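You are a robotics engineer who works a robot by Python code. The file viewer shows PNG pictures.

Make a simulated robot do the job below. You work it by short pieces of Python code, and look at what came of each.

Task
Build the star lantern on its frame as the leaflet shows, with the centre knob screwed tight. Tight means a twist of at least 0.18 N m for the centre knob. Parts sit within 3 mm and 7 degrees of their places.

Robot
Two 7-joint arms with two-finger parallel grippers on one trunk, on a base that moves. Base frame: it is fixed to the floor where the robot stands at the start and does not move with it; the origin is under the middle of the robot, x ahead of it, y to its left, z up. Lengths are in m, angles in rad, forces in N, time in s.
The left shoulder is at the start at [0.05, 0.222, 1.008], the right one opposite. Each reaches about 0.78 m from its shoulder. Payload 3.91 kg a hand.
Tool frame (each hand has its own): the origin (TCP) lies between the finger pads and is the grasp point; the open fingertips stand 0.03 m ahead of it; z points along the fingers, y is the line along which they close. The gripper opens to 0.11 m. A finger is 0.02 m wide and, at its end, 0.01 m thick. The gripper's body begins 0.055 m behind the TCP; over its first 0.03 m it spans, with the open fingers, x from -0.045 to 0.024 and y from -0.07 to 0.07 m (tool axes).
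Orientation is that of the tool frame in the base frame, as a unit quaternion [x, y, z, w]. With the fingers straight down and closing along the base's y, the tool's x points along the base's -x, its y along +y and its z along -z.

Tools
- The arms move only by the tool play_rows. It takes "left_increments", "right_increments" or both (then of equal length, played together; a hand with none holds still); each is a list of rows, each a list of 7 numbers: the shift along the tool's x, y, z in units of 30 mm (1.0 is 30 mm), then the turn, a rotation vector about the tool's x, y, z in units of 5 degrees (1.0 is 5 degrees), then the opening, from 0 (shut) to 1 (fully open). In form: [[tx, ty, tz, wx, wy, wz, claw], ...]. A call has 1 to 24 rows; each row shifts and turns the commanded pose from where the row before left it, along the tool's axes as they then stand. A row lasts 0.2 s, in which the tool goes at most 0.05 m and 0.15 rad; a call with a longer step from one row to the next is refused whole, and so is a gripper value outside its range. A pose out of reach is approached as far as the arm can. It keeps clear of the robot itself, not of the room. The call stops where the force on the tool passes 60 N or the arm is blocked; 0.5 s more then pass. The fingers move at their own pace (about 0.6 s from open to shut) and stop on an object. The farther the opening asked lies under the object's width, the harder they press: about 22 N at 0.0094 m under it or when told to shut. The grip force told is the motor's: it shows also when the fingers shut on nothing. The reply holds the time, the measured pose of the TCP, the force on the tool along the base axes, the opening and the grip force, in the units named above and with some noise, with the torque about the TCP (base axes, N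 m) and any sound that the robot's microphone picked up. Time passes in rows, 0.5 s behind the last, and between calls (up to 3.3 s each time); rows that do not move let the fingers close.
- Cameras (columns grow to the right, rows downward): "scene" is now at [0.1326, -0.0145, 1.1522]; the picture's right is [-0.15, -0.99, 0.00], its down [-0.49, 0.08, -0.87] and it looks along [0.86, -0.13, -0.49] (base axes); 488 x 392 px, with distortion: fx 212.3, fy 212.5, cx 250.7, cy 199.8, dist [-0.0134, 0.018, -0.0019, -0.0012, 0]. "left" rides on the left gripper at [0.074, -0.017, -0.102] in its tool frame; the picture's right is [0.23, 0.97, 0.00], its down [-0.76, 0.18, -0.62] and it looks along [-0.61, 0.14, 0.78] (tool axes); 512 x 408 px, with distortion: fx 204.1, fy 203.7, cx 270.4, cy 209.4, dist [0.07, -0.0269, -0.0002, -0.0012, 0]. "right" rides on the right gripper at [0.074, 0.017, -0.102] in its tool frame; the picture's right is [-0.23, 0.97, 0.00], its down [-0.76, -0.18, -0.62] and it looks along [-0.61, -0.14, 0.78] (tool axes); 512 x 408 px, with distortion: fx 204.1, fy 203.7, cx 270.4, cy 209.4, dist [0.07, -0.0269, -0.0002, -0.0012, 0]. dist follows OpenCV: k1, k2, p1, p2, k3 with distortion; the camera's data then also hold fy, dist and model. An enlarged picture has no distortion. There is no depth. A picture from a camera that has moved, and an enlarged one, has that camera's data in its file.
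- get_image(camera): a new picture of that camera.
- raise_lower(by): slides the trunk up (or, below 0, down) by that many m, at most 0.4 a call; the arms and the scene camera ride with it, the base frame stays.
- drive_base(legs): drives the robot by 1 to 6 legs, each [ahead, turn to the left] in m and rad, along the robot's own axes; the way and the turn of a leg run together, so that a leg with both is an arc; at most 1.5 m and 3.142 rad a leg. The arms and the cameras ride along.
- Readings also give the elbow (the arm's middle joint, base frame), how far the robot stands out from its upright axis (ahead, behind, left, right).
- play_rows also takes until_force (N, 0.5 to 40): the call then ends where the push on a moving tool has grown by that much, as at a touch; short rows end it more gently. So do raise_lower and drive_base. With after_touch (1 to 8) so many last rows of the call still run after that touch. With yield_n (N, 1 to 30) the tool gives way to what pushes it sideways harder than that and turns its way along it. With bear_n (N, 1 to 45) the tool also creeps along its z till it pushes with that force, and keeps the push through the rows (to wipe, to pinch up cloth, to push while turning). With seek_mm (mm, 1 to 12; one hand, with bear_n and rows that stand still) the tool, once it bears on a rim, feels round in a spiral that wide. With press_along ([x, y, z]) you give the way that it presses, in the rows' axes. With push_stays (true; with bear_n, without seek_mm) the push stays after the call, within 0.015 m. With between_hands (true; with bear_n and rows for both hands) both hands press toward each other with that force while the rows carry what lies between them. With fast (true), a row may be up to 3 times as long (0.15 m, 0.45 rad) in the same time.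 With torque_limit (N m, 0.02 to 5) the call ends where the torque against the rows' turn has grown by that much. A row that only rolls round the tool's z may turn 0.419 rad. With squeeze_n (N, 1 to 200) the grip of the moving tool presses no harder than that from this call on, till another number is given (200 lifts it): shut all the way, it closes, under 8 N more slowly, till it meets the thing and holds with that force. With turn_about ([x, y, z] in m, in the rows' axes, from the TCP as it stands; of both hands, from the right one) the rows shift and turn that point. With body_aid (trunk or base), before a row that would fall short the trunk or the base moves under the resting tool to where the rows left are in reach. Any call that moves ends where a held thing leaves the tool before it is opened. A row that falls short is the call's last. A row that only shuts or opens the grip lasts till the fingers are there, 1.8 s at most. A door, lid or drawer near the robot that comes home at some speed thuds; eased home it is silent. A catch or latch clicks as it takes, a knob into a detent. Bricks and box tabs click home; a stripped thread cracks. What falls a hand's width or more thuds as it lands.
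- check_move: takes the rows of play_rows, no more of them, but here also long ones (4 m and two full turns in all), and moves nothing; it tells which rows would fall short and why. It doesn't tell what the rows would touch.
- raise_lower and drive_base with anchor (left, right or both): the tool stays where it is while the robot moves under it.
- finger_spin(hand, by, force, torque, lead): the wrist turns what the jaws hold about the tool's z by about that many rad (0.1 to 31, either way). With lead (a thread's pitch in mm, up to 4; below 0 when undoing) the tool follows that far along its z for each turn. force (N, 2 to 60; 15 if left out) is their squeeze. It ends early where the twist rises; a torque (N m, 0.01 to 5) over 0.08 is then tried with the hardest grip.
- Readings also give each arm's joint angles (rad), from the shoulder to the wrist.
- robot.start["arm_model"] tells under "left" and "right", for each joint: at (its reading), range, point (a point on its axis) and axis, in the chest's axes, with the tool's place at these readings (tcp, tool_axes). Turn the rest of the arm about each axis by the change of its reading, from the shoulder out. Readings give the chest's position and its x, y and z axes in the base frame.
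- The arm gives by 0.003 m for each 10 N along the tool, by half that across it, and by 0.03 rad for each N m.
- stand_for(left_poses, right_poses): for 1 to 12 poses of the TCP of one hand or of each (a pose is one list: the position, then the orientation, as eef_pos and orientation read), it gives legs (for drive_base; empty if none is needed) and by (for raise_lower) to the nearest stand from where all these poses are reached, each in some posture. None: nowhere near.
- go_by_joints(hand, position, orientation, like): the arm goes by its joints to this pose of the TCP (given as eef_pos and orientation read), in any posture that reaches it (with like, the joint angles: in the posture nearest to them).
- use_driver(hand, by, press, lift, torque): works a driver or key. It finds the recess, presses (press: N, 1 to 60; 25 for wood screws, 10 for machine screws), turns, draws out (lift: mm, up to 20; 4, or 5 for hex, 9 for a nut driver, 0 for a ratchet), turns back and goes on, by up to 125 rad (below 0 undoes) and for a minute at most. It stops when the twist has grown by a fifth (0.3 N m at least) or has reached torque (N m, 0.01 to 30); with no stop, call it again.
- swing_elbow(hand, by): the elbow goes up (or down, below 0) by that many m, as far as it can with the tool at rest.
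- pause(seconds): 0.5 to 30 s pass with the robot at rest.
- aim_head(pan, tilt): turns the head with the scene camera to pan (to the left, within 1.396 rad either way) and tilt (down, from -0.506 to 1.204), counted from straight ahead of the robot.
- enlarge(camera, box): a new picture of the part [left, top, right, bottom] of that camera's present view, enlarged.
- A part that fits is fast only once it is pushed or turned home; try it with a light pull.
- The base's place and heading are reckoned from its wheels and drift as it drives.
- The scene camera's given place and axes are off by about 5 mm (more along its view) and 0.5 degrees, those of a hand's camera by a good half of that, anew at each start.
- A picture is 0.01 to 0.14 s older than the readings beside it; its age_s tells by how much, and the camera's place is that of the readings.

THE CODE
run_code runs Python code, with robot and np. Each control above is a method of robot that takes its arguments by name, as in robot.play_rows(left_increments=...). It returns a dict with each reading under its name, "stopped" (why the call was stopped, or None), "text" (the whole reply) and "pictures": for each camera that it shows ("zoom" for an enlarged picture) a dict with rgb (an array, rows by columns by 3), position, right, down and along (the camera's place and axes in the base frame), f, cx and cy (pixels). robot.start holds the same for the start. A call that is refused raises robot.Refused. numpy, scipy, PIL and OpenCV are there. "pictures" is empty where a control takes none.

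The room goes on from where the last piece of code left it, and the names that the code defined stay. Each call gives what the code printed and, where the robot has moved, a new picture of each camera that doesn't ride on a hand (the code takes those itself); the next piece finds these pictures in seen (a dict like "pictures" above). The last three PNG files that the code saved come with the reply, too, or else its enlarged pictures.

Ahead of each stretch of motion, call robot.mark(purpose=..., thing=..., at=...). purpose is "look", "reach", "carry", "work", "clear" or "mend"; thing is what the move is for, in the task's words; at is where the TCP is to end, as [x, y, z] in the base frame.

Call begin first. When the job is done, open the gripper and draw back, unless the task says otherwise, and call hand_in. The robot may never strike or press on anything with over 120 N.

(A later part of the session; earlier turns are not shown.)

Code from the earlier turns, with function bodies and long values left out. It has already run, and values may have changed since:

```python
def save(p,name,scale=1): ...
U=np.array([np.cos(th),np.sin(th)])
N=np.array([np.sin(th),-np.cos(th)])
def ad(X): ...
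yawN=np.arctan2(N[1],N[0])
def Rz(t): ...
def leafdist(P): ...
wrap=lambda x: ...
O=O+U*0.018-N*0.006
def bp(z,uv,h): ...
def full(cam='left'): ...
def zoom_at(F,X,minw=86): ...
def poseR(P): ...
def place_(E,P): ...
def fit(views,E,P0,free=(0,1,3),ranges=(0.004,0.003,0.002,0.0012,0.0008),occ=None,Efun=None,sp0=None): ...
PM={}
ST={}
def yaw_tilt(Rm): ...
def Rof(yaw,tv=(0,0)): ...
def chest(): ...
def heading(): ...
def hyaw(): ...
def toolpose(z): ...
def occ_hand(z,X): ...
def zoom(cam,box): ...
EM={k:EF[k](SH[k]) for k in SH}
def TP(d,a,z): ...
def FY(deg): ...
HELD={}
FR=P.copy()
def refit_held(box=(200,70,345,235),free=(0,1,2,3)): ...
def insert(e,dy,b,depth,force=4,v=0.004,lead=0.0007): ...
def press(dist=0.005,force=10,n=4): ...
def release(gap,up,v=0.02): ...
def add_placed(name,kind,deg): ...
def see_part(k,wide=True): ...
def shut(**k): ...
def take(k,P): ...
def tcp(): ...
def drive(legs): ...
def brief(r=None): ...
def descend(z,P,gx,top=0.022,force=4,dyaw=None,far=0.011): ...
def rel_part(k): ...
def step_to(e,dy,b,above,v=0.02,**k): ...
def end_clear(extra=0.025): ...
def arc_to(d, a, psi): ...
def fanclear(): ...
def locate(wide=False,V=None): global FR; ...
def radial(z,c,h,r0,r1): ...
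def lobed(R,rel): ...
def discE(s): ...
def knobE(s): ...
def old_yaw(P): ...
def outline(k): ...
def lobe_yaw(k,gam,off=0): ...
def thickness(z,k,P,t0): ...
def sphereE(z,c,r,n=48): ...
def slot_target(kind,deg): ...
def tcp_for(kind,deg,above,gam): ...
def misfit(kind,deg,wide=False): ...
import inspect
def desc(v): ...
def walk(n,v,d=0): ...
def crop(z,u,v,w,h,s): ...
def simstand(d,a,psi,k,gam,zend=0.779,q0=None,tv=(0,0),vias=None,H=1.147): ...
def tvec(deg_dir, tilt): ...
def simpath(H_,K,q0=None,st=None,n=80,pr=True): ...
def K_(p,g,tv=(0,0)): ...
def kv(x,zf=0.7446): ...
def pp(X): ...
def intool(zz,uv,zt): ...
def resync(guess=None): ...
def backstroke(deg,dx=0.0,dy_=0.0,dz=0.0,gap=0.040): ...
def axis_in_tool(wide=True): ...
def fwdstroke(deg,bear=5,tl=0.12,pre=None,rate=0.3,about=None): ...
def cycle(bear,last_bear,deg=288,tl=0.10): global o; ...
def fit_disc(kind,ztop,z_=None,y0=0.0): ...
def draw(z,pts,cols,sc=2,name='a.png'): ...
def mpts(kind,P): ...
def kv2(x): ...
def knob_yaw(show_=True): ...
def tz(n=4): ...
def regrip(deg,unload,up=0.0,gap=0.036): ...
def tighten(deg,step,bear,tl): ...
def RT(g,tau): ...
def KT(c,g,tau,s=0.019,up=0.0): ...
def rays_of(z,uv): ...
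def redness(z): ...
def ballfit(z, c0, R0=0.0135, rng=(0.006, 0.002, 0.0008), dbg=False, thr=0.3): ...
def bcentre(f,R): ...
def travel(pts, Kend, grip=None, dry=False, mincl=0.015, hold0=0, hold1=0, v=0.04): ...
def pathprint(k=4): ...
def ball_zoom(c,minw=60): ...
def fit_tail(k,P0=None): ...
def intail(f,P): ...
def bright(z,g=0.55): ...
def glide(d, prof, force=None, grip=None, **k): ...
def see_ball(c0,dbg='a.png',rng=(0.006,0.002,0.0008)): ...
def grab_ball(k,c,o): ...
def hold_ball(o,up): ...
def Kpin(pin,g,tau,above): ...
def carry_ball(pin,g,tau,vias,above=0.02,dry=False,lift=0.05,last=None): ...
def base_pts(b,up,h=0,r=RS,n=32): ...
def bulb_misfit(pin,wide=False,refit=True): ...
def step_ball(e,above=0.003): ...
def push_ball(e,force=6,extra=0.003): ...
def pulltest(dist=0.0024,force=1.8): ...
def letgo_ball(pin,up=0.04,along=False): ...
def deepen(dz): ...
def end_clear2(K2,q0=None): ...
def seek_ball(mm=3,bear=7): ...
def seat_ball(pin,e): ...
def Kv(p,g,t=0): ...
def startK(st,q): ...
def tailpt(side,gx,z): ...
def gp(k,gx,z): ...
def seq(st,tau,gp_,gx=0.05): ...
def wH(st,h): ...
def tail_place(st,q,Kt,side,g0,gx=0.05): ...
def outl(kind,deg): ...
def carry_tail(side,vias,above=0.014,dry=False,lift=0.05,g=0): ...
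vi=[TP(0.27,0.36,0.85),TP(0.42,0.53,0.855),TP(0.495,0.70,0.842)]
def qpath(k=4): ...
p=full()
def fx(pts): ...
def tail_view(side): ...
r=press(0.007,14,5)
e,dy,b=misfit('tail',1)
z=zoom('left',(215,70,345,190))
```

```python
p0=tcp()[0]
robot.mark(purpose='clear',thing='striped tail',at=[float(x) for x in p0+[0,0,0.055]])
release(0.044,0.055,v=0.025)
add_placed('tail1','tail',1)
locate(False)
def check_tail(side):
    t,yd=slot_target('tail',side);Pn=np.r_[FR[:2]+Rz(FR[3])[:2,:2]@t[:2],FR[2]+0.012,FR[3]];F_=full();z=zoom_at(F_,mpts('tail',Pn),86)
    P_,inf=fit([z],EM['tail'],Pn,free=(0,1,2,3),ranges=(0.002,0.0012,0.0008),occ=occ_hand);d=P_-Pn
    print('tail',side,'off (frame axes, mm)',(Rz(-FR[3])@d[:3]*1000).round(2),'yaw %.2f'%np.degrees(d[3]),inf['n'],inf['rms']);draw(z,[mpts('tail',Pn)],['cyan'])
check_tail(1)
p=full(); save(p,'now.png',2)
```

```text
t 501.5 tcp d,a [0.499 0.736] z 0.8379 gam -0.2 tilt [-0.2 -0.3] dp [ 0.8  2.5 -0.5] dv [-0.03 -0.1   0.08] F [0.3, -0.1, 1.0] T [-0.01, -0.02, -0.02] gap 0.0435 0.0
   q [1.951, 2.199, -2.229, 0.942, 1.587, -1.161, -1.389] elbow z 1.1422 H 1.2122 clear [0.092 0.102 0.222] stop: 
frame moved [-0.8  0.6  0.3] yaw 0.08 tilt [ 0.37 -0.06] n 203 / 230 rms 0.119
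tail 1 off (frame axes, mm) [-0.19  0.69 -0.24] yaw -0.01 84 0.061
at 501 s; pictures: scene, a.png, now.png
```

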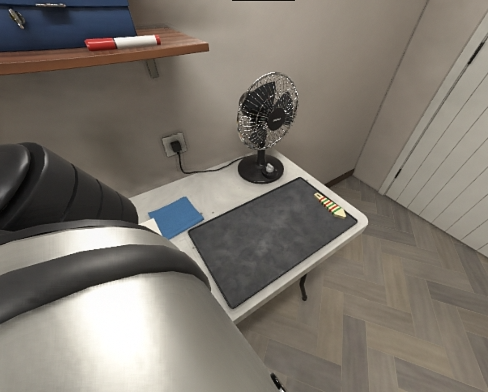

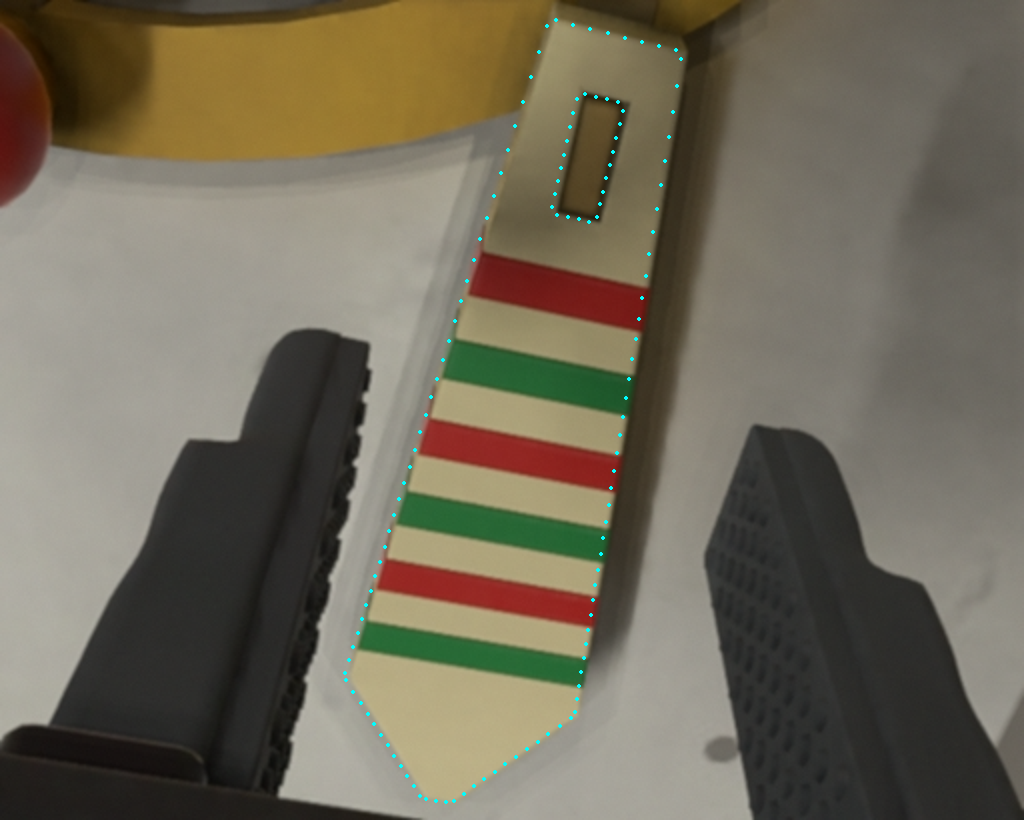

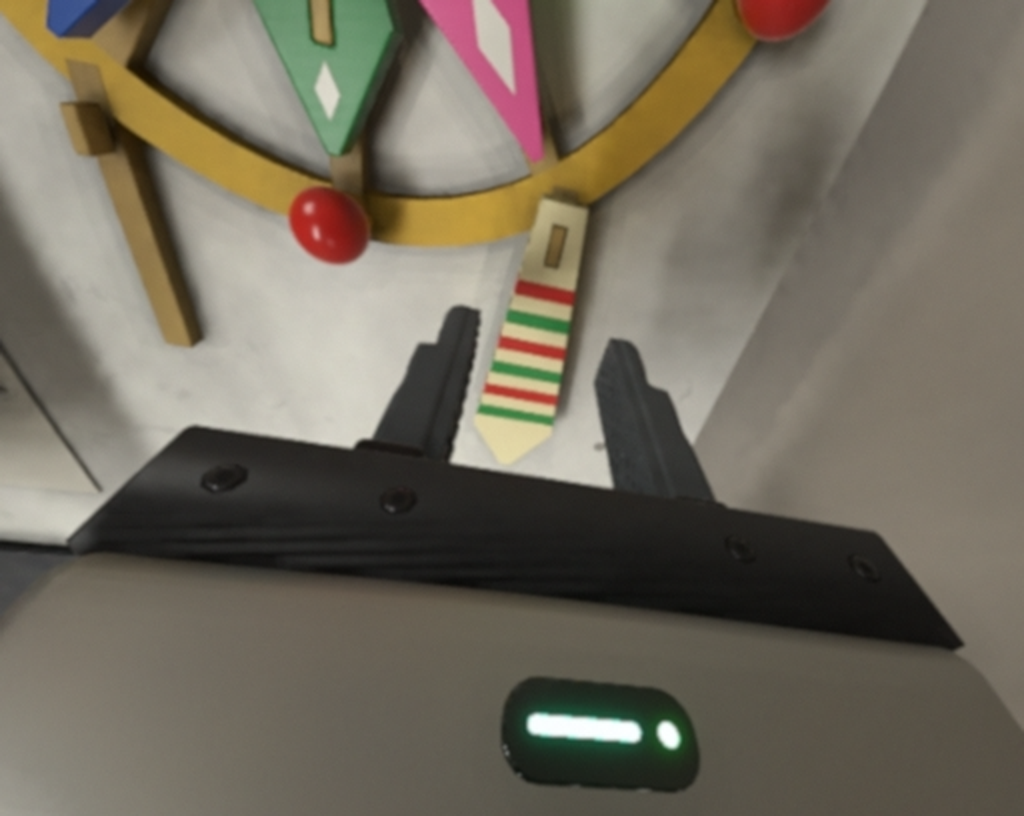

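```python
qn=np.array(ST['left_joint angles']);g2=np.degrees(wrap(PM['t2'][3]-FY(0)));print(g2,ad(gp('t2',0.025,0))[::-1],ad(chest()[0])[::-1],np.degrees(wrap(heading()-yawN)))
for st in[(-0.217,0.548,-91,1.211),(-0.216,0.525,-91,1.211),(-0.214,0.53,-88,1.211),(-0.215,0.50,-92,1.211)]:
    print(st);K0=startK(st,qn);Kt=Kv(gp('t2',0.025,0.779),g2)
    s=simpath(st[3],[K0,Kv(TP(0.38,0.36,0.865),-30),Kv(TP(0.21,0.08,0.845),-80),Kt+[0,0,0.03,0,0,0],Kt],qn,st)
    Kf=Kv(tailpt(-1,0.024,0.7835),0)
    simpath(st[3],[Kt,Kt+[0,0,0.05,0,0,0],Kv(TP(0.27,0.28,0.86),-55),Kv(TP(0.37,0.55,0.85),-10),Kf+[0,0,0.03,0,0,0],Kf],s['q'],st)
```

```text
-85.59195227232851 [ 0.163 -0.013] [-0.219  0.63 ] -82.9657374080224
(-0.217, 0.548, -91, 1.211)
  cl [0.096 0.109 0.19 ] end [0.218 0.304 0.503] err 0.0000 marg 0.15 [ 1.21  0.44 -2.09  0.35  2.12 -1.05 -1.71]
  cl [0.104 0.074 0.055] end [0.161 0.074 0.064] err 0.0219 marg -0.01 [ 1.47  2.57 -2.56  1.4   2.01 -0.59 -1.52]
(-0.216, 0.525, -91, 1.211)
  cl [0.096 0.109 0.191] end [0.227 0.318 0.503] err 0.0000 marg 0.16 [ 1.3   0.6  -2.15  0.7   2.03 -0.94 -1.53]
  cl [0.11  0.078 0.061] end [0.157 0.078 0.073] err 0.0314 marg -0.01 [ 1.49  2.58 -2.57  1.31  2.08 -0.62 -1.63]
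(-0.214, 0.53, -88, 1.211)
  cl [0.095 0.108 0.188] end [0.217 0.306 0.503] err 0.0000 marg 0.15 [ 1.26  0.46 -2.11  0.51  2.05 -1.   -1.61]
  cl [0.105 0.066 0.05 ] end [0.158 0.066 0.057] err 0.0120 marg 0.00 [ 1.48  2.57 -2.57  1.4   1.98 -0.58 -1.54]
(-0.215, 0.5, -92, 1.211)
  cl [0.097 0.111 0.193] end [0.24  0.337 0.503] err 0.0000 marg 0.17 [ 1.36  0.73 -2.2   0.95  1.94 -0.86 -1.4 ]
  cl [0.119 0.085 0.069] end [0.146 0.085 0.089] err 0.0487 marg -0.01 [ 1.53  2.58 -2.58  1.16  2.18 -0.69 -1.77]
at 501 s; pictures: none, as the robot has not moved
```

```python
robot.mark(purpose='reach',thing='striped tail',at=[float(x) for x in gp('t2',0.025,0.779)])
leg=arc_to(-0.216,0.53,-92.5)
drive([[leg[0]/1.03,leg[1]/1.03]]);brief()
p=tcp()[0];print(ad(p)[::-1],p[2])
Kt=Kv(gp('t2',0.025,0.803),g2)
vi=[TP(0.36,0.36,0.86),TP(0.25,0.16,0.855),TP(0.175,0.012,0.828)]
travel(vi,Kt,grip=0.042/0.11,dry=True,hold1=1);fanclear();end_clear();pathprint()
```

```text
leg 0.1 -0.166 -> d -0.215
stand d,a [-0.217  0.532] psi -92.4 None
t 503.1 tcp d,a [0.51  0.516] z 0.838 gam -9.7 tilt [-0.2 -0.2] dp [ 0.8  2.5 -0.5] dv [-0.03 -0.1   0.08] F [0.2, 0.1, 0.0] T [-0.01, 0.0, -0.01] gap 0.0435 0.1
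   q [1.951, 2.199, -2.229, 0.942, 1.588, -1.162, -1.389] elbow z 1.1416 H 1.2142 clear [0.099 0.113 0.238] stop: 
[0.511 0.515] 0.8382125
sim rows 18 w 0.13 cl [0.099 0.112 0.178] err 0.0000 q [ 1.37  0.66 -2.19  0.78  2.04 -0.95 -1.5 ] marg 0.12 step 0.07 elz 1.154 | every row is in reach
fan clearance 0.031
   with descent [0.099 0.112 0.178] err 0.0000 q4 0.66
    [0.511 0.515] 0.838 -9.7 0.2
    [0.488 0.496] 0.843 -13.3 0.2
    [0.451 0.464] 0.85 -19.3 0.2
    [0.416 0.429] 0.855 -25.4 0.2
    [0.384 0.392] 0.859 -31.6 0.2
    [0.355 0.352] 0.86 -37.8 0.2
    [0.329 0.31 ] 0.86 -43.9 0.1
    [0.305 0.267] 0.859 -50.0 0.1
    [0.282 0.223] 0.857 -56.1 0.1
    [0.26  0.179] 0.856 -62.1 0.1
    [0.237 0.135] 0.853 -68.7 0.1
    [0.215 0.092] 0.848 -76.3 0.0
    [0.193 0.048] 0.839 -82.7 0.0
    [0.173 0.007] 0.822 -85.4 0.0
    [ 0.163 -0.013] 0.803 -85.6 0.0
at 503 s; pictures: scene
```

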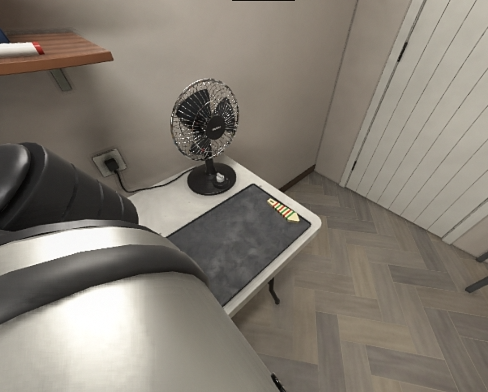

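```python
vi=[TP(0.32,0.39,0.858),TP(0.20,0.19,0.853),TP(0.165,0.015,0.828)]
travel(vi,Kt,grip=0.042/0.11,dry=True,hold1=1);m=fanclear();end_clear()
if m>0.06:
    travel(vi,Kt,grip=0.040/0.11,hold1=1)
    z,P,ok=see_part('t2');print(P,ok,ad(P[:3])[::-1])
    p=full(); save(p,'now.png',2)
```

```text
sim rows 19 w 0.13 cl [0.099 0.109 0.131] err 0.0000 q [ 1.36  0.66 -2.17  0.78  2.02 -0.95 -1.5 ] marg 0.09 step 0.09 elz 1.153 | every row is in reach
fan clearance 0.085
   with descent [0.099 0.109 0.131] err 0.0000 q4 0.66
sim rows 19 w 0.13 cl [0.099 0.109 0.131] err 0.0000 q [ 1.36  0.66 -2.17  0.78  2.02 -0.95 -1.5 ] marg 0.09 step 0.09 elz 1.153 | every row is in reach
t 507.4 tcp d,a [ 0.162 -0.011] z 0.8054 gam -85.6 tilt [0.2 0.1] dp [0.5 2.1 2.4] dv [ 0.21  0.15 -0.08] F [0.0, 0.3, 0.5] T [0.03, 0.01, 0.03] gap 0.04 0.1
   q [1.304, 0.714, -1.953, 0.833, 1.815, -1.026, -1.442] elbow z 1.1426 H 1.2114 clear [0.225 0.309 0.502] stop: 
   end error [0.2 0.8 1. ]
t2 vs map [-1.4  3.8  0.6 -7.2] n 66 / 66 rms 0.079
[ 0.6181 -0.3291  0.7559  2.162 ] True [ 0.184 -0.012]
at 507 s; pictures: scene, a.png, now.png
```

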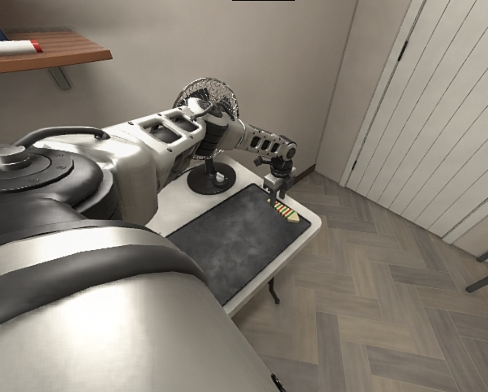

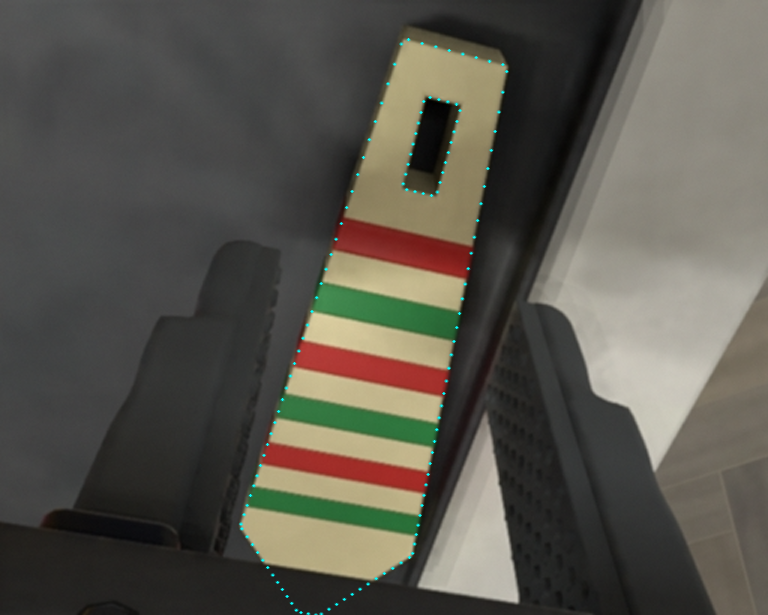

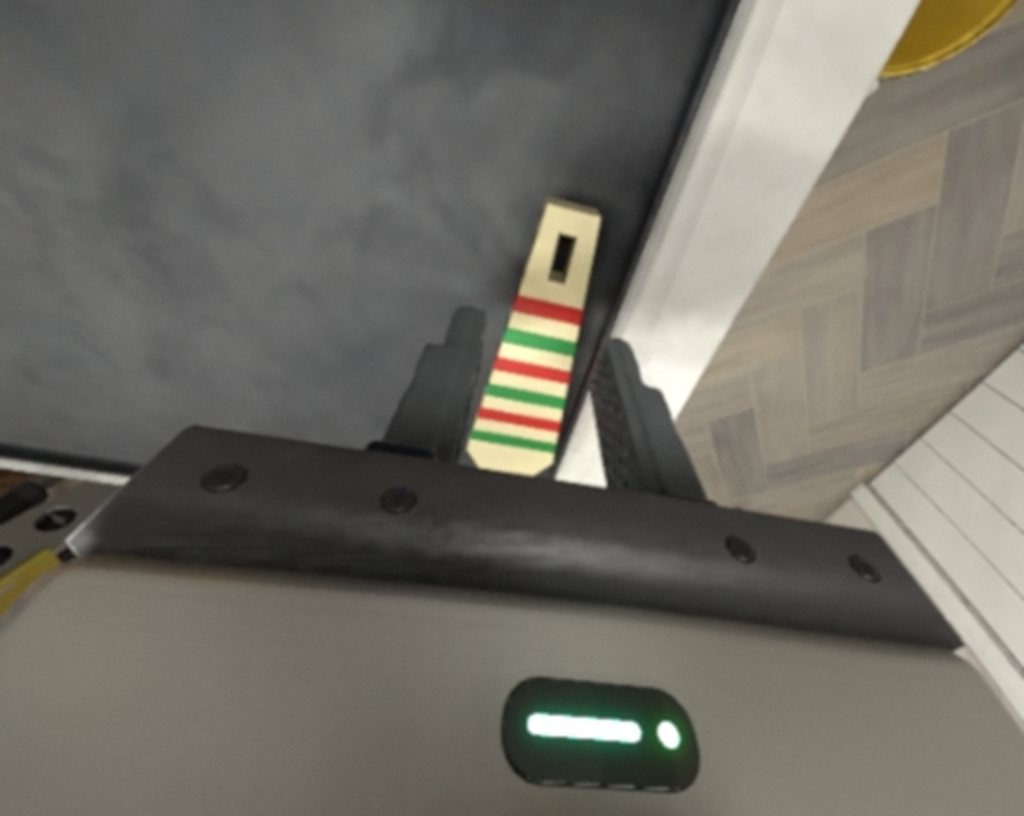

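```python
PM['t2'][:]=P
for uv in[(637,5),(580,150),(530,285),(480,420),(425,570)]:
    X=np.r_[np.ravel(bp(z,np.array(uv)/1.5,P[2]-0.0075))[:2],0];print(((Rz(-P[3])@(X-P[:3]))[:2]*1000).round(1))
```

```text
[-28.9  29. ]
[-3.9 28.6]
[24.6 28.7]
[60.3 28.9]
[112.2  29.3]
at 507 s; pictures: none, as the robot has not moved
```

```python
r=descend(z,P,0.032,top=0.0252,force=3,far=0.02)
z,P,o,ok=rel_part('t2')
if ok and abs(o[1])<0.003 and 0.0225<o[2]<0.0262:
    shut();take('t2',P);print(ST['left_finger_gap'],ST['left_ft_force'])
```

```text
descend [ -5.1   6.6 -22.8] lag [-0.1  3.4  0.7] yaw -0.2
t 509.4 tcp d,a [ 0.154 -0.013] z 0.7816 gam -85.8 tilt [0.1 0.1] dp [-0.4 -0.4  0.5] dv [0.02 0.08 0.16] F [-1.1, 0.5, 1.2] T [-0.05, 0.02, 0.0] gap 0.0401 0.5
   q [1.234, 0.651, -1.925, 0.733, 1.824, -0.998, -1.471] elbow z 1.1195 H 1.2114 clear [0.225 0.307 0.503] stop: 
t2 vs map [-0.5 -2.1  0.2  1.3] n 58 / 58 rms 0.06
in tool [32.6 -0.1 24.4] yaw -0.2
gap 0.0296 grip 22.2 F [-0.5, 0.2, 2.9]
in hand [32.12  0.9  24.46] yaw -0.9 49 0.058
0.0296 [-0.5, 0.2, 2.9]
at 510 s; pictures: scene, a.png, b.png
```

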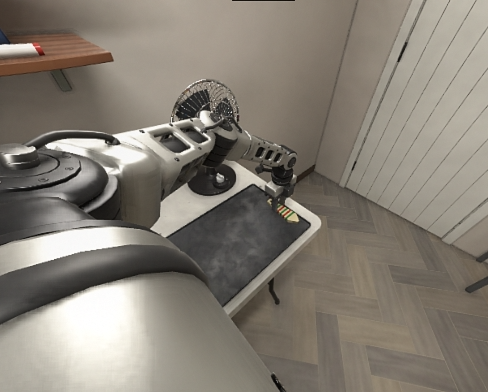

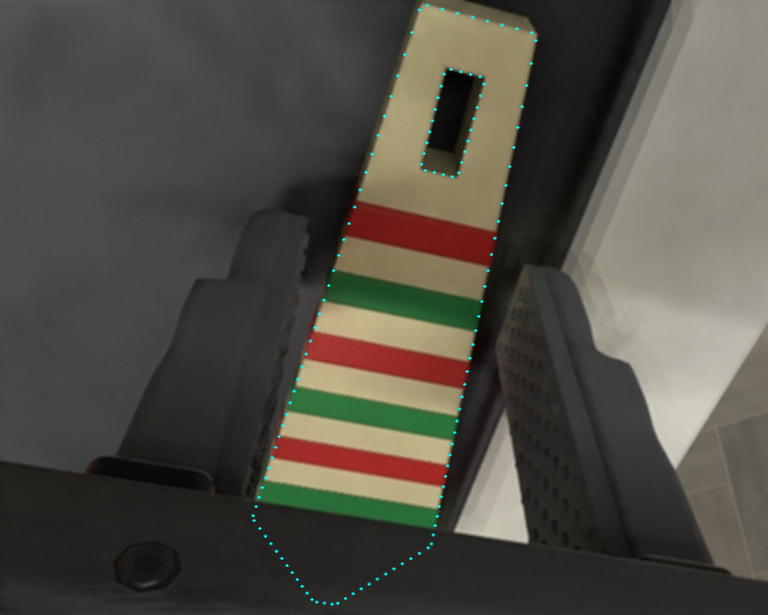

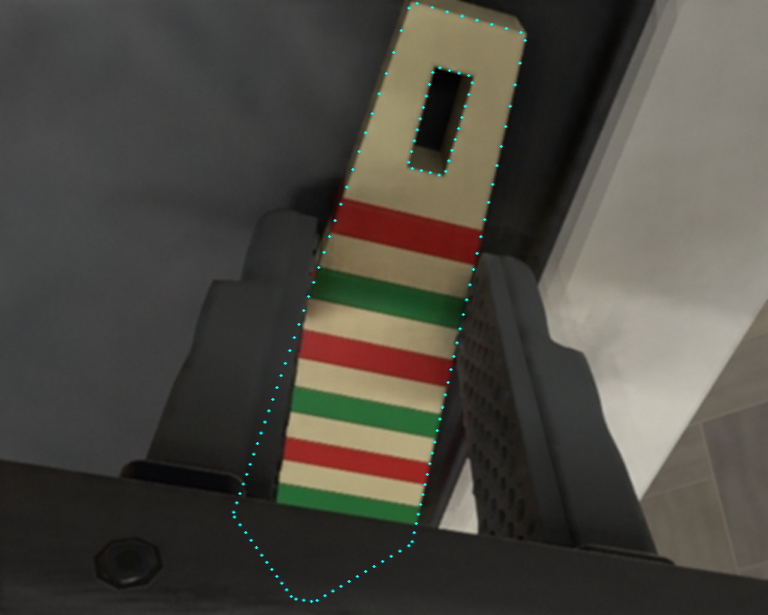

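```python
p1,y1,tv1=tcp_for('tail',-1,0.0,0)
robot.mark(purpose='carry',thing='striped tail',at=[float(x) for x in p1-[0,0,0.012]])
p=tcp()[0]
travel([p+[0,0,0.045]],Kv(TP(0.19,0.13,0.853),-72),hold0=1)
RH1=refit_held.__defaults__;refit_held.__defaults__=((200,55,355,235),RH1[1])
refit_held()
leg=arc_to(-0.222,0.665,-82)
drive([[leg[0]/1.02,leg[1]/1.02]]);brief()
vi=[TP(0.34,0.52,0.853),TP(0.343,0.70,0.838)]
p1,y,tv=tcp_for('tail',-1,0.014,0);K=np.r_[p1,y,tv]
travel(vi,K,dry=True,hold1=1);end_clear(0.026);pathprint()
W_=np.concatenate([x[:3]+HELD['hull']@Rof(x[3],x[4:]).T for x in ST['Qd']]);tb=np.stack([(W_[:,:2]-O)@N,(W_[:,:2]-O)@U,W_[:,2]],1);print('tail to leaflet',leafdist(tb).min().round(3))
```

```text
sim rows 6 w 0.13 cl [0.203 0.258 0.355] err 0.0000 q [ 1.55  1.27 -2.13  1.66  1.5  -0.99 -0.87] marg 0.43 step 0.08 elz 1.202 | every row is in reach
t 512.3 tcp d,a [0.19  0.129] z 0.8502 gam -72.0 tilt [-0.1  0.1] dp [-0.8 -0.9 -2.8] dv [-0.07  0.15 -0.22] F [0.3, 0.5, -0.1] T [-0.03, 0.0, 0.03] gap 0.0296 22.3
   q [1.538, 1.264, -2.124, 1.653, 1.504, -0.986, -0.88] elbow z 1.1984 H 1.2127 clear [0.201 0.256 0.355] stop: 
   end error [-0.1 -0.1 -0.4]
held [32.19  0.83 24.31] chg [ 0.07 -0.06 -0.14] n 86 rms 0.025
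leg -0.134 0.182 -> d -0.222
stand d,a [-0.222  0.667] psi -82.2 None
t 514.1 tcp d,a [0.249 0.343] z 0.8492 gam -61.8 tilt [0.  0.1] dp [-0.8 -0.9 -2.8] dv [-0.07  0.15 -0.22] F [-0.5, -0.4, 0.0] T [0.02, 0.0, -0.02] gap 0.0296 22.4
   q [1.538, 1.265, -2.122, 1.653, 1.504, -0.988, -0.881] elbow z 1.1968 H 1.2131 clear [0.146 0.132 0.149] stop: 
sim rows 12 w 0.13 cl [0.146 0.074 0.05 ] err 0.0000 q [ 1.49  2.37 -2.34  1.8   1.41 -0.75 -0.72] marg 0.19 step 0.04 elz 1.215 | every row is in reach
   with descent [0.141 0.064 0.047] err 0.0000 q4 1.73
    [0.249 0.343] 0.85 -61.8 0.0
    [0.265 0.369] 0.851 -57.1 0.1
    [0.29  0.412] 0.852 -49.1 0.1
    [0.313 0.457] 0.853 -40.8 0.2
    [0.333 0.503] 0.853 -32.1 0.2
    [0.348 0.549] 0.852 -23.0 0.2
    [0.353 0.594] 0.85 -13.6 0.3
    [0.352 0.643] 0.846 -4.7 0.3
    [0.345 0.692] 0.839 0.6 0.3
    [0.333 0.728] 0.821 0.9 0.3
tail to leaflet 0.09
at 514 s; pictures: scene, 1851_zoom.png, 1852_zoom.png
```

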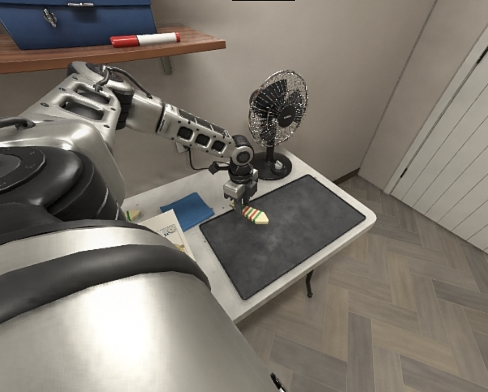

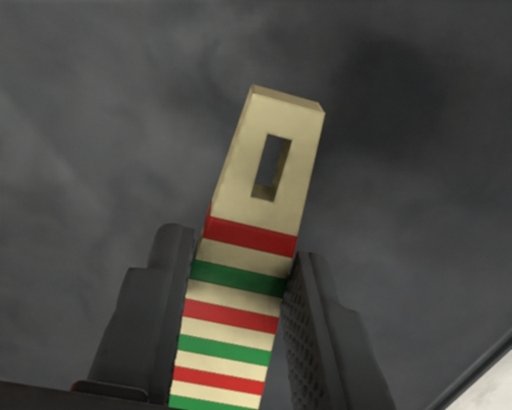

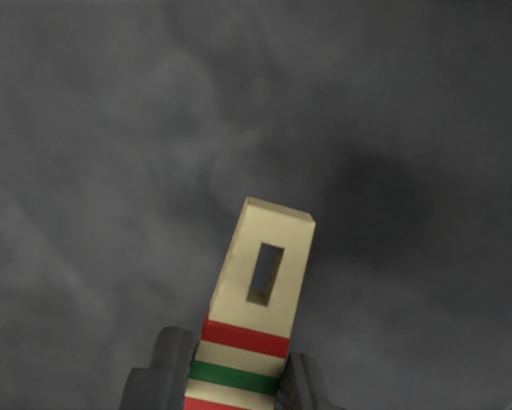

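```python
travel(vi,K,hold1=1)
e,dy,b=misfit('tail',-1,wide=True);print(e*1000,np.degrees(dy),b,FR)
p=full(); save(p,'now.png',2)
def tail_view(side):
    z=zoom('left',(215,50,345,170));y_=84.9*side
    bar=[(x,y_+s_*5,0) for x in np.arange(108,140,3) for s_ in(1,-1)];tab=[(128+x,y_+s_*2.75,12) for x in np.linspace(-7.75,7.75,7) for s_ in(1,-1)]
    draw(z,[fx(bar),fx(tab)],['cyan','lime'])
tail_view(-1)
```

```text
sim rows 12 w 0.13 cl [0.146 0.074 0.05 ] err 0.0000 q [ 1.49  2.37 -2.34  1.8   1.41 -0.75 -0.72] marg 0.19 step 0.04 elz 1.215 | every row is in reach
t 517.5 tcp d,a [0.331 0.736] z 0.8118 gam 0.9 tilt [-0.5  0.2] dp [ 1.  -3.1 -1.5] dv [-0.24  0.06 -0.32] F [-0.3, -0.6, 0.4] T [0.0, 0.01, 0.01] gap 0.0296 22.0
   q [1.452, 2.354, -2.335, 1.799, 1.442, -0.717, -0.731] elbow z 1.2174 H 1.2086 clear [0.16  0.076 0.052] stop: 
   end error [ 0.4 -1.2 -0.6]
held [31.98  0.91 24.96] chg [-0.21  0.08  0.64] n 85 rms 0.063
frame moved [2.2 0.8 0.1] yaw 0.56 tilt [-0.27  0.04] n 146 / 169 rms 0.159
to go (part axes, mm) [ -1.56  -0.08 -11.86] yaw 0.81 part tilt [-0.1   0.11]
[  1.3164   0.8417 -11.8554] 0.8094490753252138 [ 1.3474 -0.0132  0.7749] [ 1.5021 -0.0208  0.7509 -2.6104]
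at 518 s; pictures: scene, now.png, a.png
```

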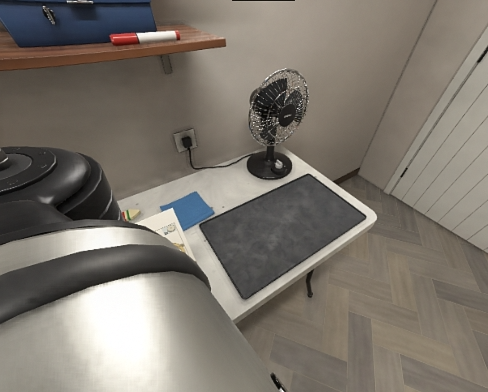

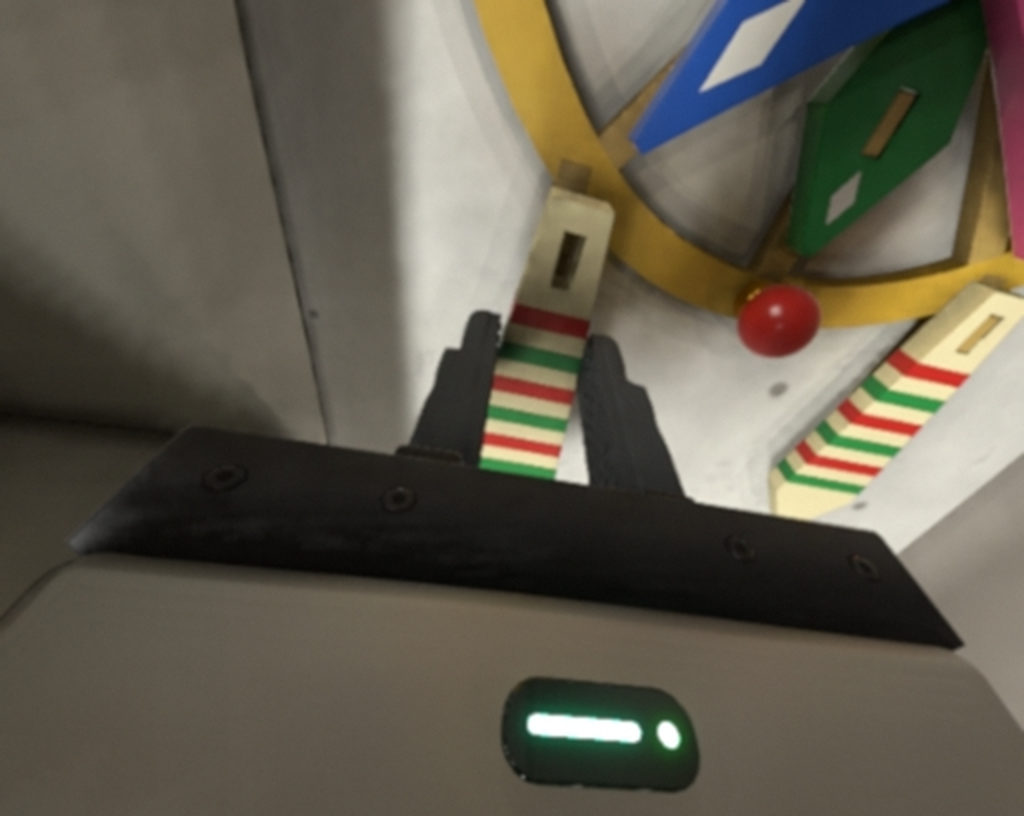

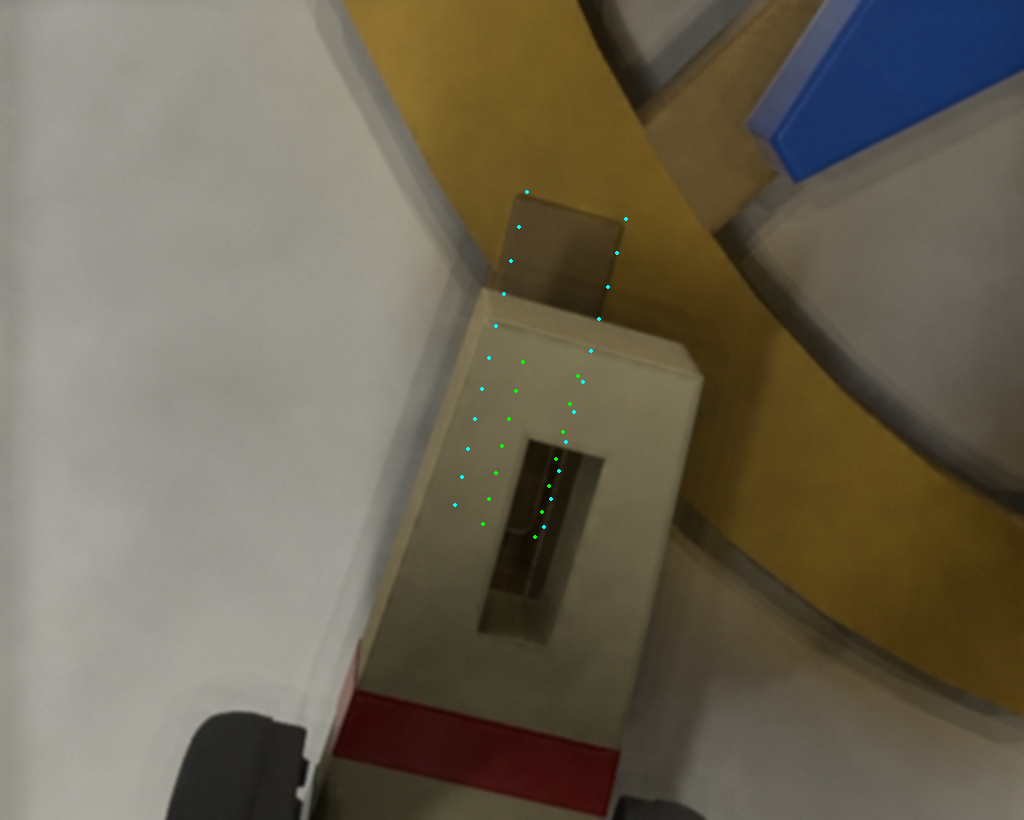

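```python
oy=Rz(FR[3])@[0,-0.00045,0]
step_to(e+oy,dy,b,0.003)
e,dy,b=misfit('tail',-1);e=e+oy;print(e*1000,np.degrees(dy))
tail_view(-1)
if np.hypot(*e[:2])<0.0016:
    r=insert(e,dy,b,0.016,force=6);print([l for l in r['text'].split('\n') if 'heard' in l])
    e,dy,b=misfit('tail',-1);e=e+oy;print(e*1000,np.degrees(dy))
    z=zoom('left',(215,50,345,170));save(z,'b.png',2)
```

```text
t 518.3 tcp d,a [0.33  0.737] z 0.8035 gam 1.1 tilt [-0.4  0.2] dp [-1.3 -1.1 -0.1] dv [-0.09  0.08  0.  ] F [-0.4, -0.3, -0.1] T [0.02, 0.0, 0.02] gap 0.0296 21.9
   q [1.475, 2.34, -2.37, 1.78, 1.431, -0.7, -0.707] elbow z 1.2136 H 1.2086 clear [0.155 0.073 0.051] stop: 
held [31.96  0.91 24.93] chg [-0.03 -0.01 -0.03] n 85 rms 0.054
frame moved [-0.6 -1.7  1.4] yaw -0.19 tilt [-0.33 -0.42] n 132 / 164 rms 0.151
to go (part axes, mm) [-1.5   1.35 -3.07] yaw -0.39 part tilt [-0.29  0.08]
[ 1.7508 -0.0096 -3.0683] -0.3902973585702184
at 518 s; pictures: scene, a.png
```

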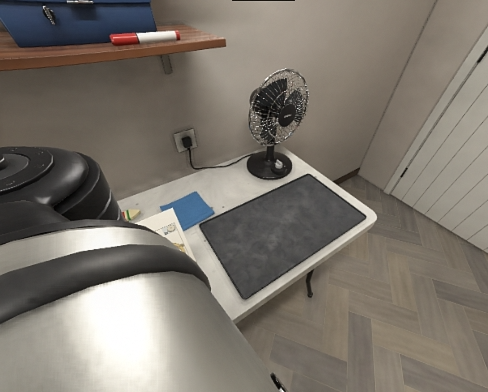

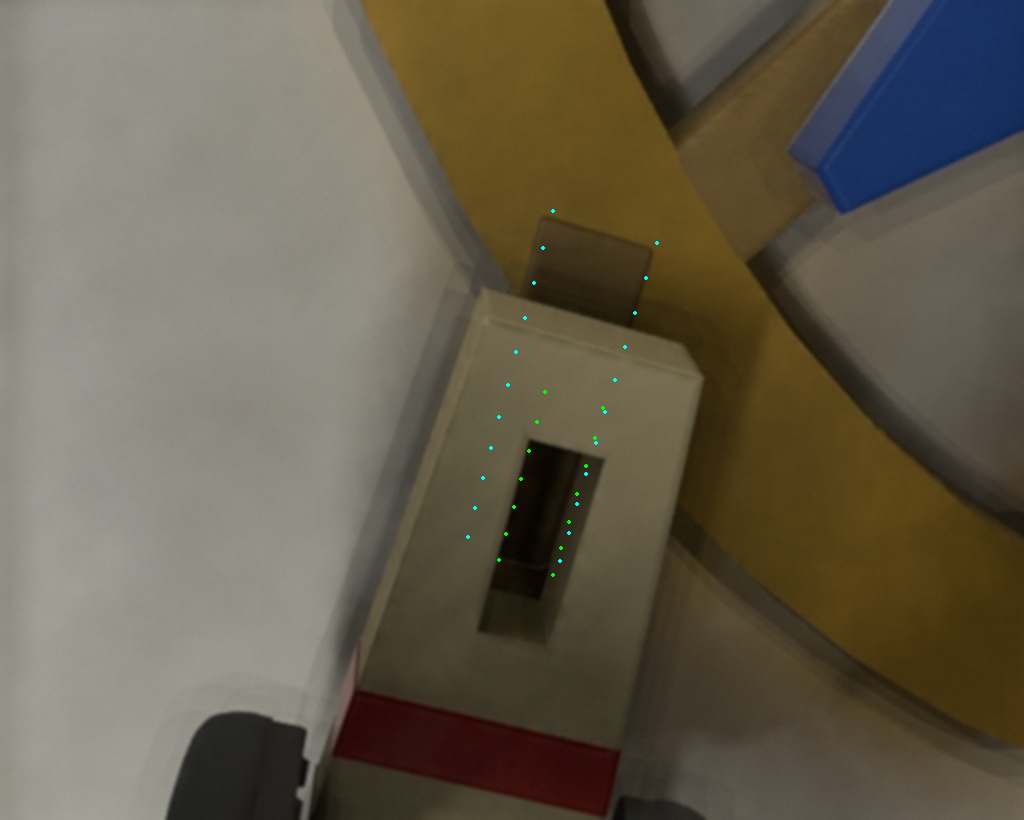

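```python
r=insert(e,dy,b,0.016,force=6);print([l for l in r['text'].split('\n') if 'heard' in l])
e,dy,b=misfit('tail',-1);e=e+oy;print(e*1000,np.degrees(dy))
z=zoom('left',(215,50,345,170));save(z,'b.png',2)
```

```text
t 519.8 tcp d,a [0.332 0.737] z 0.7926 gam 0.9 tilt [-0.3  0.3] dp [-1.2 -2.2  0. ] dv [ 0.03  0.1  -0.11] F [0.0, 0.1, -0.2] T [-0.02, 0.02, -0.01] gap 0.03 21.9
   q [1.501, 2.32, -2.412, 1.749, 1.433, -0.677, -0.721] elbow z 1.2068 H 1.2086 clear [0.149 0.069 0.05 ] stop: stopped in row 5 (left hand): the force on the tool changed by as much as w
[]
held [30.77  0.88 20.6 ] chg [-1.19 -0.02 -4.32] n 78 rms 0.079
frame moved [-0.   0.4 -2.1] yaw -0.12 tilt [-0.05 -0.3 ] n 119 / 152 rms 0.146
to go (part axes, mm) [-2.11 -0.39  3.11] yaw 1.24 part tilt [-0.23  0.16]
[1.4302 1.748  3.1054] 1.2365892763315756
at 520 s; pictures: scene, b.png
```

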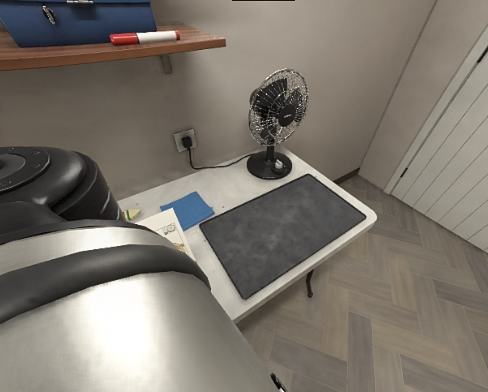

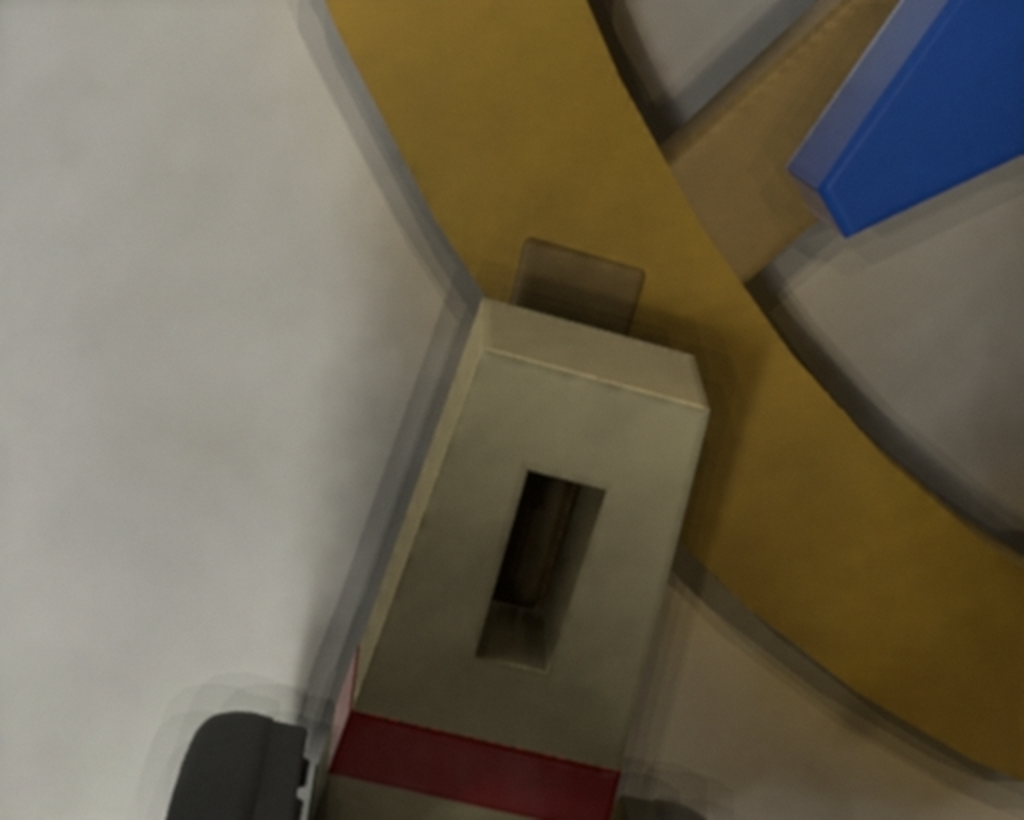

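```python
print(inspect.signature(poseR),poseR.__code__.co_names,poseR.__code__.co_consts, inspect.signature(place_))
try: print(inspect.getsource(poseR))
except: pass
z=zoom('left',(215,80,335,240));pt,Rt_=toolpose(z)
Ph=np.r_[pt+Rt_@HELD['t'],yaw_tilt(Rt_)[0]+0.0,0,0]
Rh=Rt_@HELD['R'];Ph[3]=np.arctan2(Rh[1,0],Rh[0,0])
P6_,inf=fit([z],EM['tail'],Ph,free=(0,1,2,3,4,5),ranges=(0.003,0.002,0.0012,0.0008,0.0008),occ=occ_hand)
R6=poseR(P6_);print(P6_,inf['n'],inf['rms'])
Rf=Rz(-FR[3]);t_=Rf@(P6_[:3]-FR[:3]);ax=Rf@R6
print('slot top in frame',t_*1000,'x axis',ax[:,0].round(3),'y axis',ax[:,1].round(3),'pitch',np.degrees(np.arcsin(ax[2,0])),'roll',np.degrees(np.arcsin(ax[2,1])))
for nm,X in[('slot bottom inner',(-0.0083,0,-0.012)),('slot bottom outer',(0.0083,0,-0.012)),('x=85 bottom',(0.085,0,-0.012)),('tip bottom',(0.1286,0,-0.012))]: print(nm,((t_+ax@X)*1000).round(1))
draw(z,[EM['tail'][:,:3]@R6.T+P6_[:3]],['cyan'])
```

```text
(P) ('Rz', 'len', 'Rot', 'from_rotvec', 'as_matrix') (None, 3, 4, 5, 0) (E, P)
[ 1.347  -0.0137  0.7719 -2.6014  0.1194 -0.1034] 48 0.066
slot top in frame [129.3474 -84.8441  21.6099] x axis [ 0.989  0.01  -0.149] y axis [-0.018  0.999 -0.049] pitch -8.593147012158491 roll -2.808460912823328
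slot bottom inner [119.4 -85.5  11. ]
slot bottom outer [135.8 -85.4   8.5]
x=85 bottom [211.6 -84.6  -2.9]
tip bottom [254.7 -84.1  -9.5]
at 520 s; pictures: a.png
```

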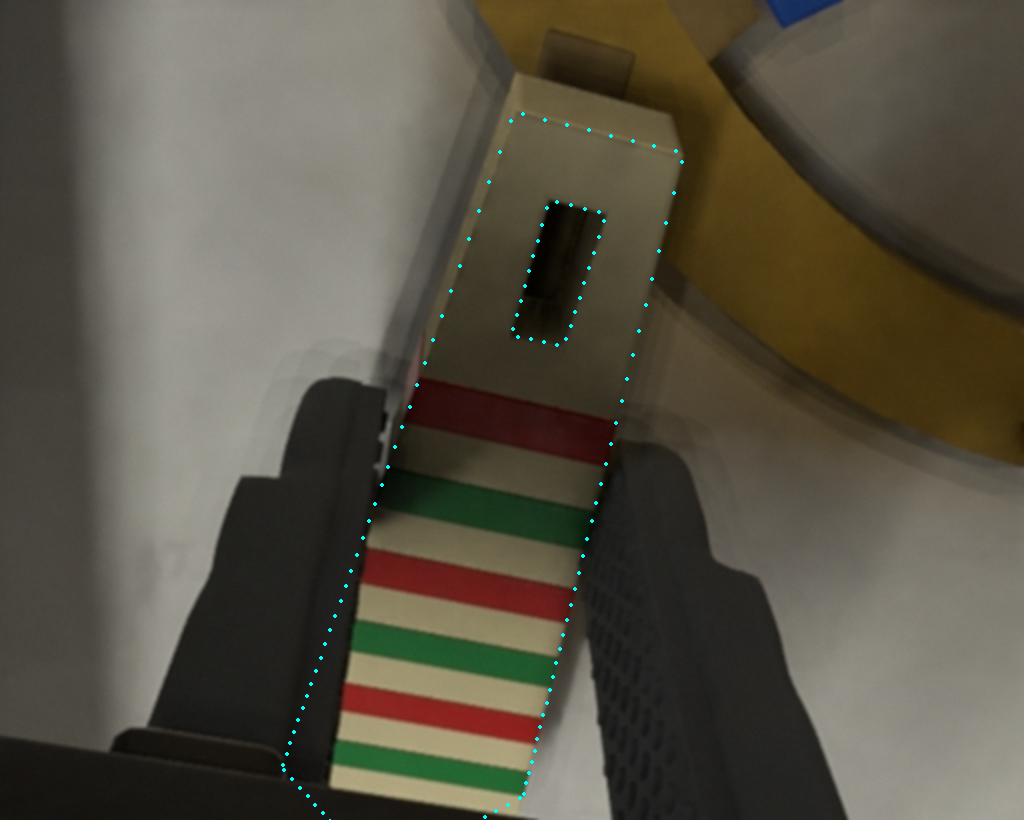

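```python
robot.mark(purpose='mend',thing='striped tail',at=[float(x) for x in tcp()[0]-[0,0,0.005]])
r=press(0.008,9,5)
def tail6(Pg):
    locate(False);z=zoom('left',(215,80,335,240));best=None
    for f_ in(0,0.5,1):
        P0=Pg.copy();P0[4:]*=f_;P0[2]=FR[2]+0.012+f_*(Pg[2]-FR[2]-0.012)
        P_,inf=fit([z],EM['tail'],P0,free=(0,1,2,3,4,5),ranges=(0.002,0.0012,0.0008,0.0008),occ=occ_hand)
        if 'tot' in inf and (best is None or inf['rms']/inf['n']<best[1]['rms']/best[1]['n']): best=(P_,inf)
    P_,inf=best;R6=poseR(P_);Rf=Rz(-FR[3]);t_=Rf@(P_[:3]-FR[:3]);ax=Rf@R6
    print('slot top in frame',(t_*1000).round(1),'pitch %.1f roll %.1f yaw %.1f'%tuple(np.degrees([np.arcsin(ax[2,0]),np.arcsin(ax[2,1]),np.arctan2(ax[1,0],ax[0,0])])),inf['n'],inf['rms'])
    draw(z,[EM['tail'][:,:3]@R6.T+P_[:3]],['cyan']);return P_
P6b=tail6(P6_)
```

```text
t 521.1 tcp d,a [0.331 0.738] z 0.7869 gam 1.0 tilt [-0.3  0.3] dp [-0.9 -1.   2.3] dv [ 0.03  0.08 -0.09] F [-0.4, 1.3, 1.8] T [-0.01, 0.07, 0.02] gap 0.03 21.7
   q [1.52, 2.309, -2.436, 1.728, 1.433, -0.667, -0.723] elbow z 1.203 H 1.2087 clear [0.146 0.068 0.05 ] stop: 
frame moved [0.4 2.  1.6] yaw 0.21 tilt [-0.07 -0.23] n 116 / 147 rms 0.139
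slot top in frame [127.8 -85.2  12.7] pitch 33.0 roll 11.4 yaw -5.3 58 0.124
at 521 s; pictures: scene, a.png
```

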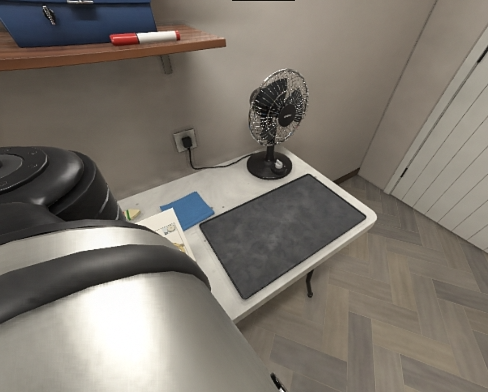

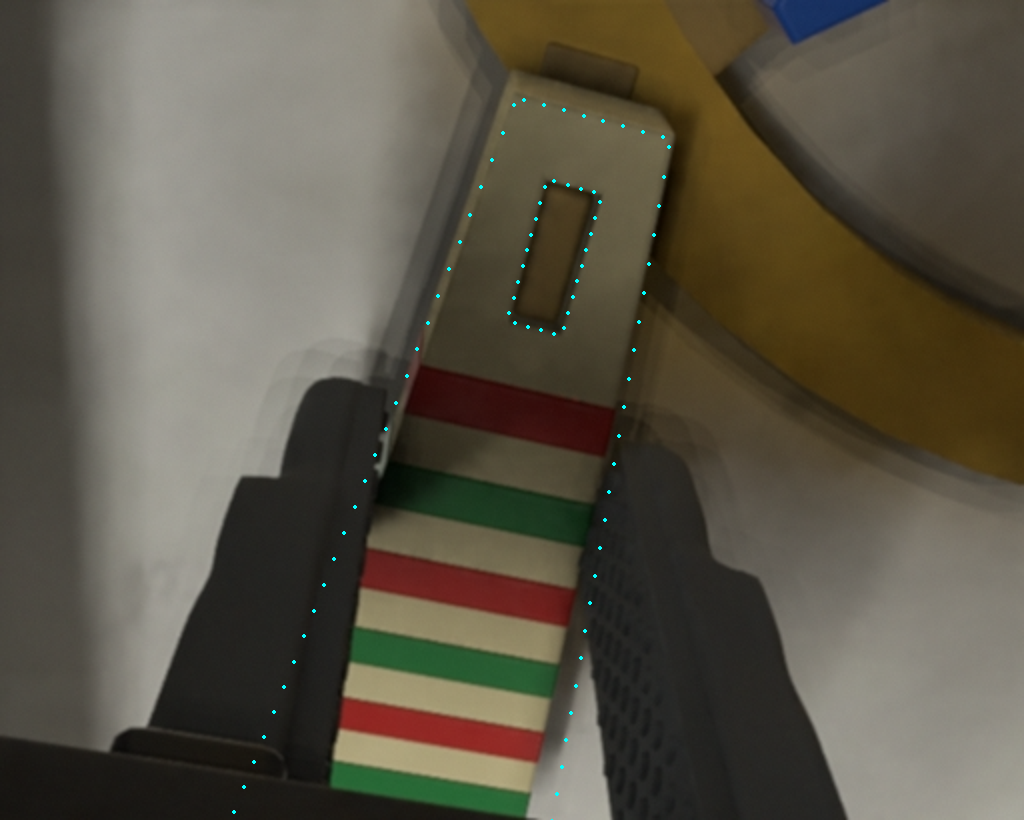

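```python
robot.mark(purpose='work',thing='striped tail',at=[float(x) for x in tcp()[0]])
r=press(0.005,9,4)
p0=tcp()[0]
robot.mark(purpose='clear',thing='striped tail',at=[float(x) for x in p0+[0,0,0.06]])
release(0.046,0.06,v=0.025)
add_placed('tail-1','tail',-1)
locate(False);check_tail(-1)
p=full(); save(p,'now.png',2)
```

```text
t 522.3 tcp d,a [0.331 0.738] z 0.7869 gam 0.8 tilt [-0.3  0.4] dp [-0.7 -0.9  0. ] dv [-0.01  0.18 -0.08] F [-0.2, 0.8, 4.2] T [0.02, 0.08, 0.01] gap 0.03 22.4
   q [1.518, 2.309, -2.436, 1.73, 1.433, -0.663, -0.723] elbow z 1.2046 H 1.2086 clear [0.146 0.068 0.05 ] stop: stopped in row 3 (left hand): the force on the tool changed by as much as w
t 524.7 tcp d,a [0.332 0.738] z 0.8456 gam 0.8 tilt [-0.3  0.4] dp [ 0.2 -0.8 -1.3] dv [-0.01  0.16 -0.07] F [0.7, 0.8, -0.2] T [-0.03, -0.01, 0.01] gap 0.0459 0.1
   q [1.306, 2.374, -2.215, 1.866, 1.531, -0.714, -0.749] elbow z 1.2511 H 1.2118 clear [0.187 0.096 0.058] stop: 
frame moved [ 0.3 -1.1 -1.1] yaw -0.23 tilt [ 0.02 -0.05] n 220 / 279 rms 0.169
tail -1 off (frame axes, mm) [ 0.55 -0.1   0.03] yaw 0.26 89 0.064
at 525 s; pictures: scene, a.png, now.png
```

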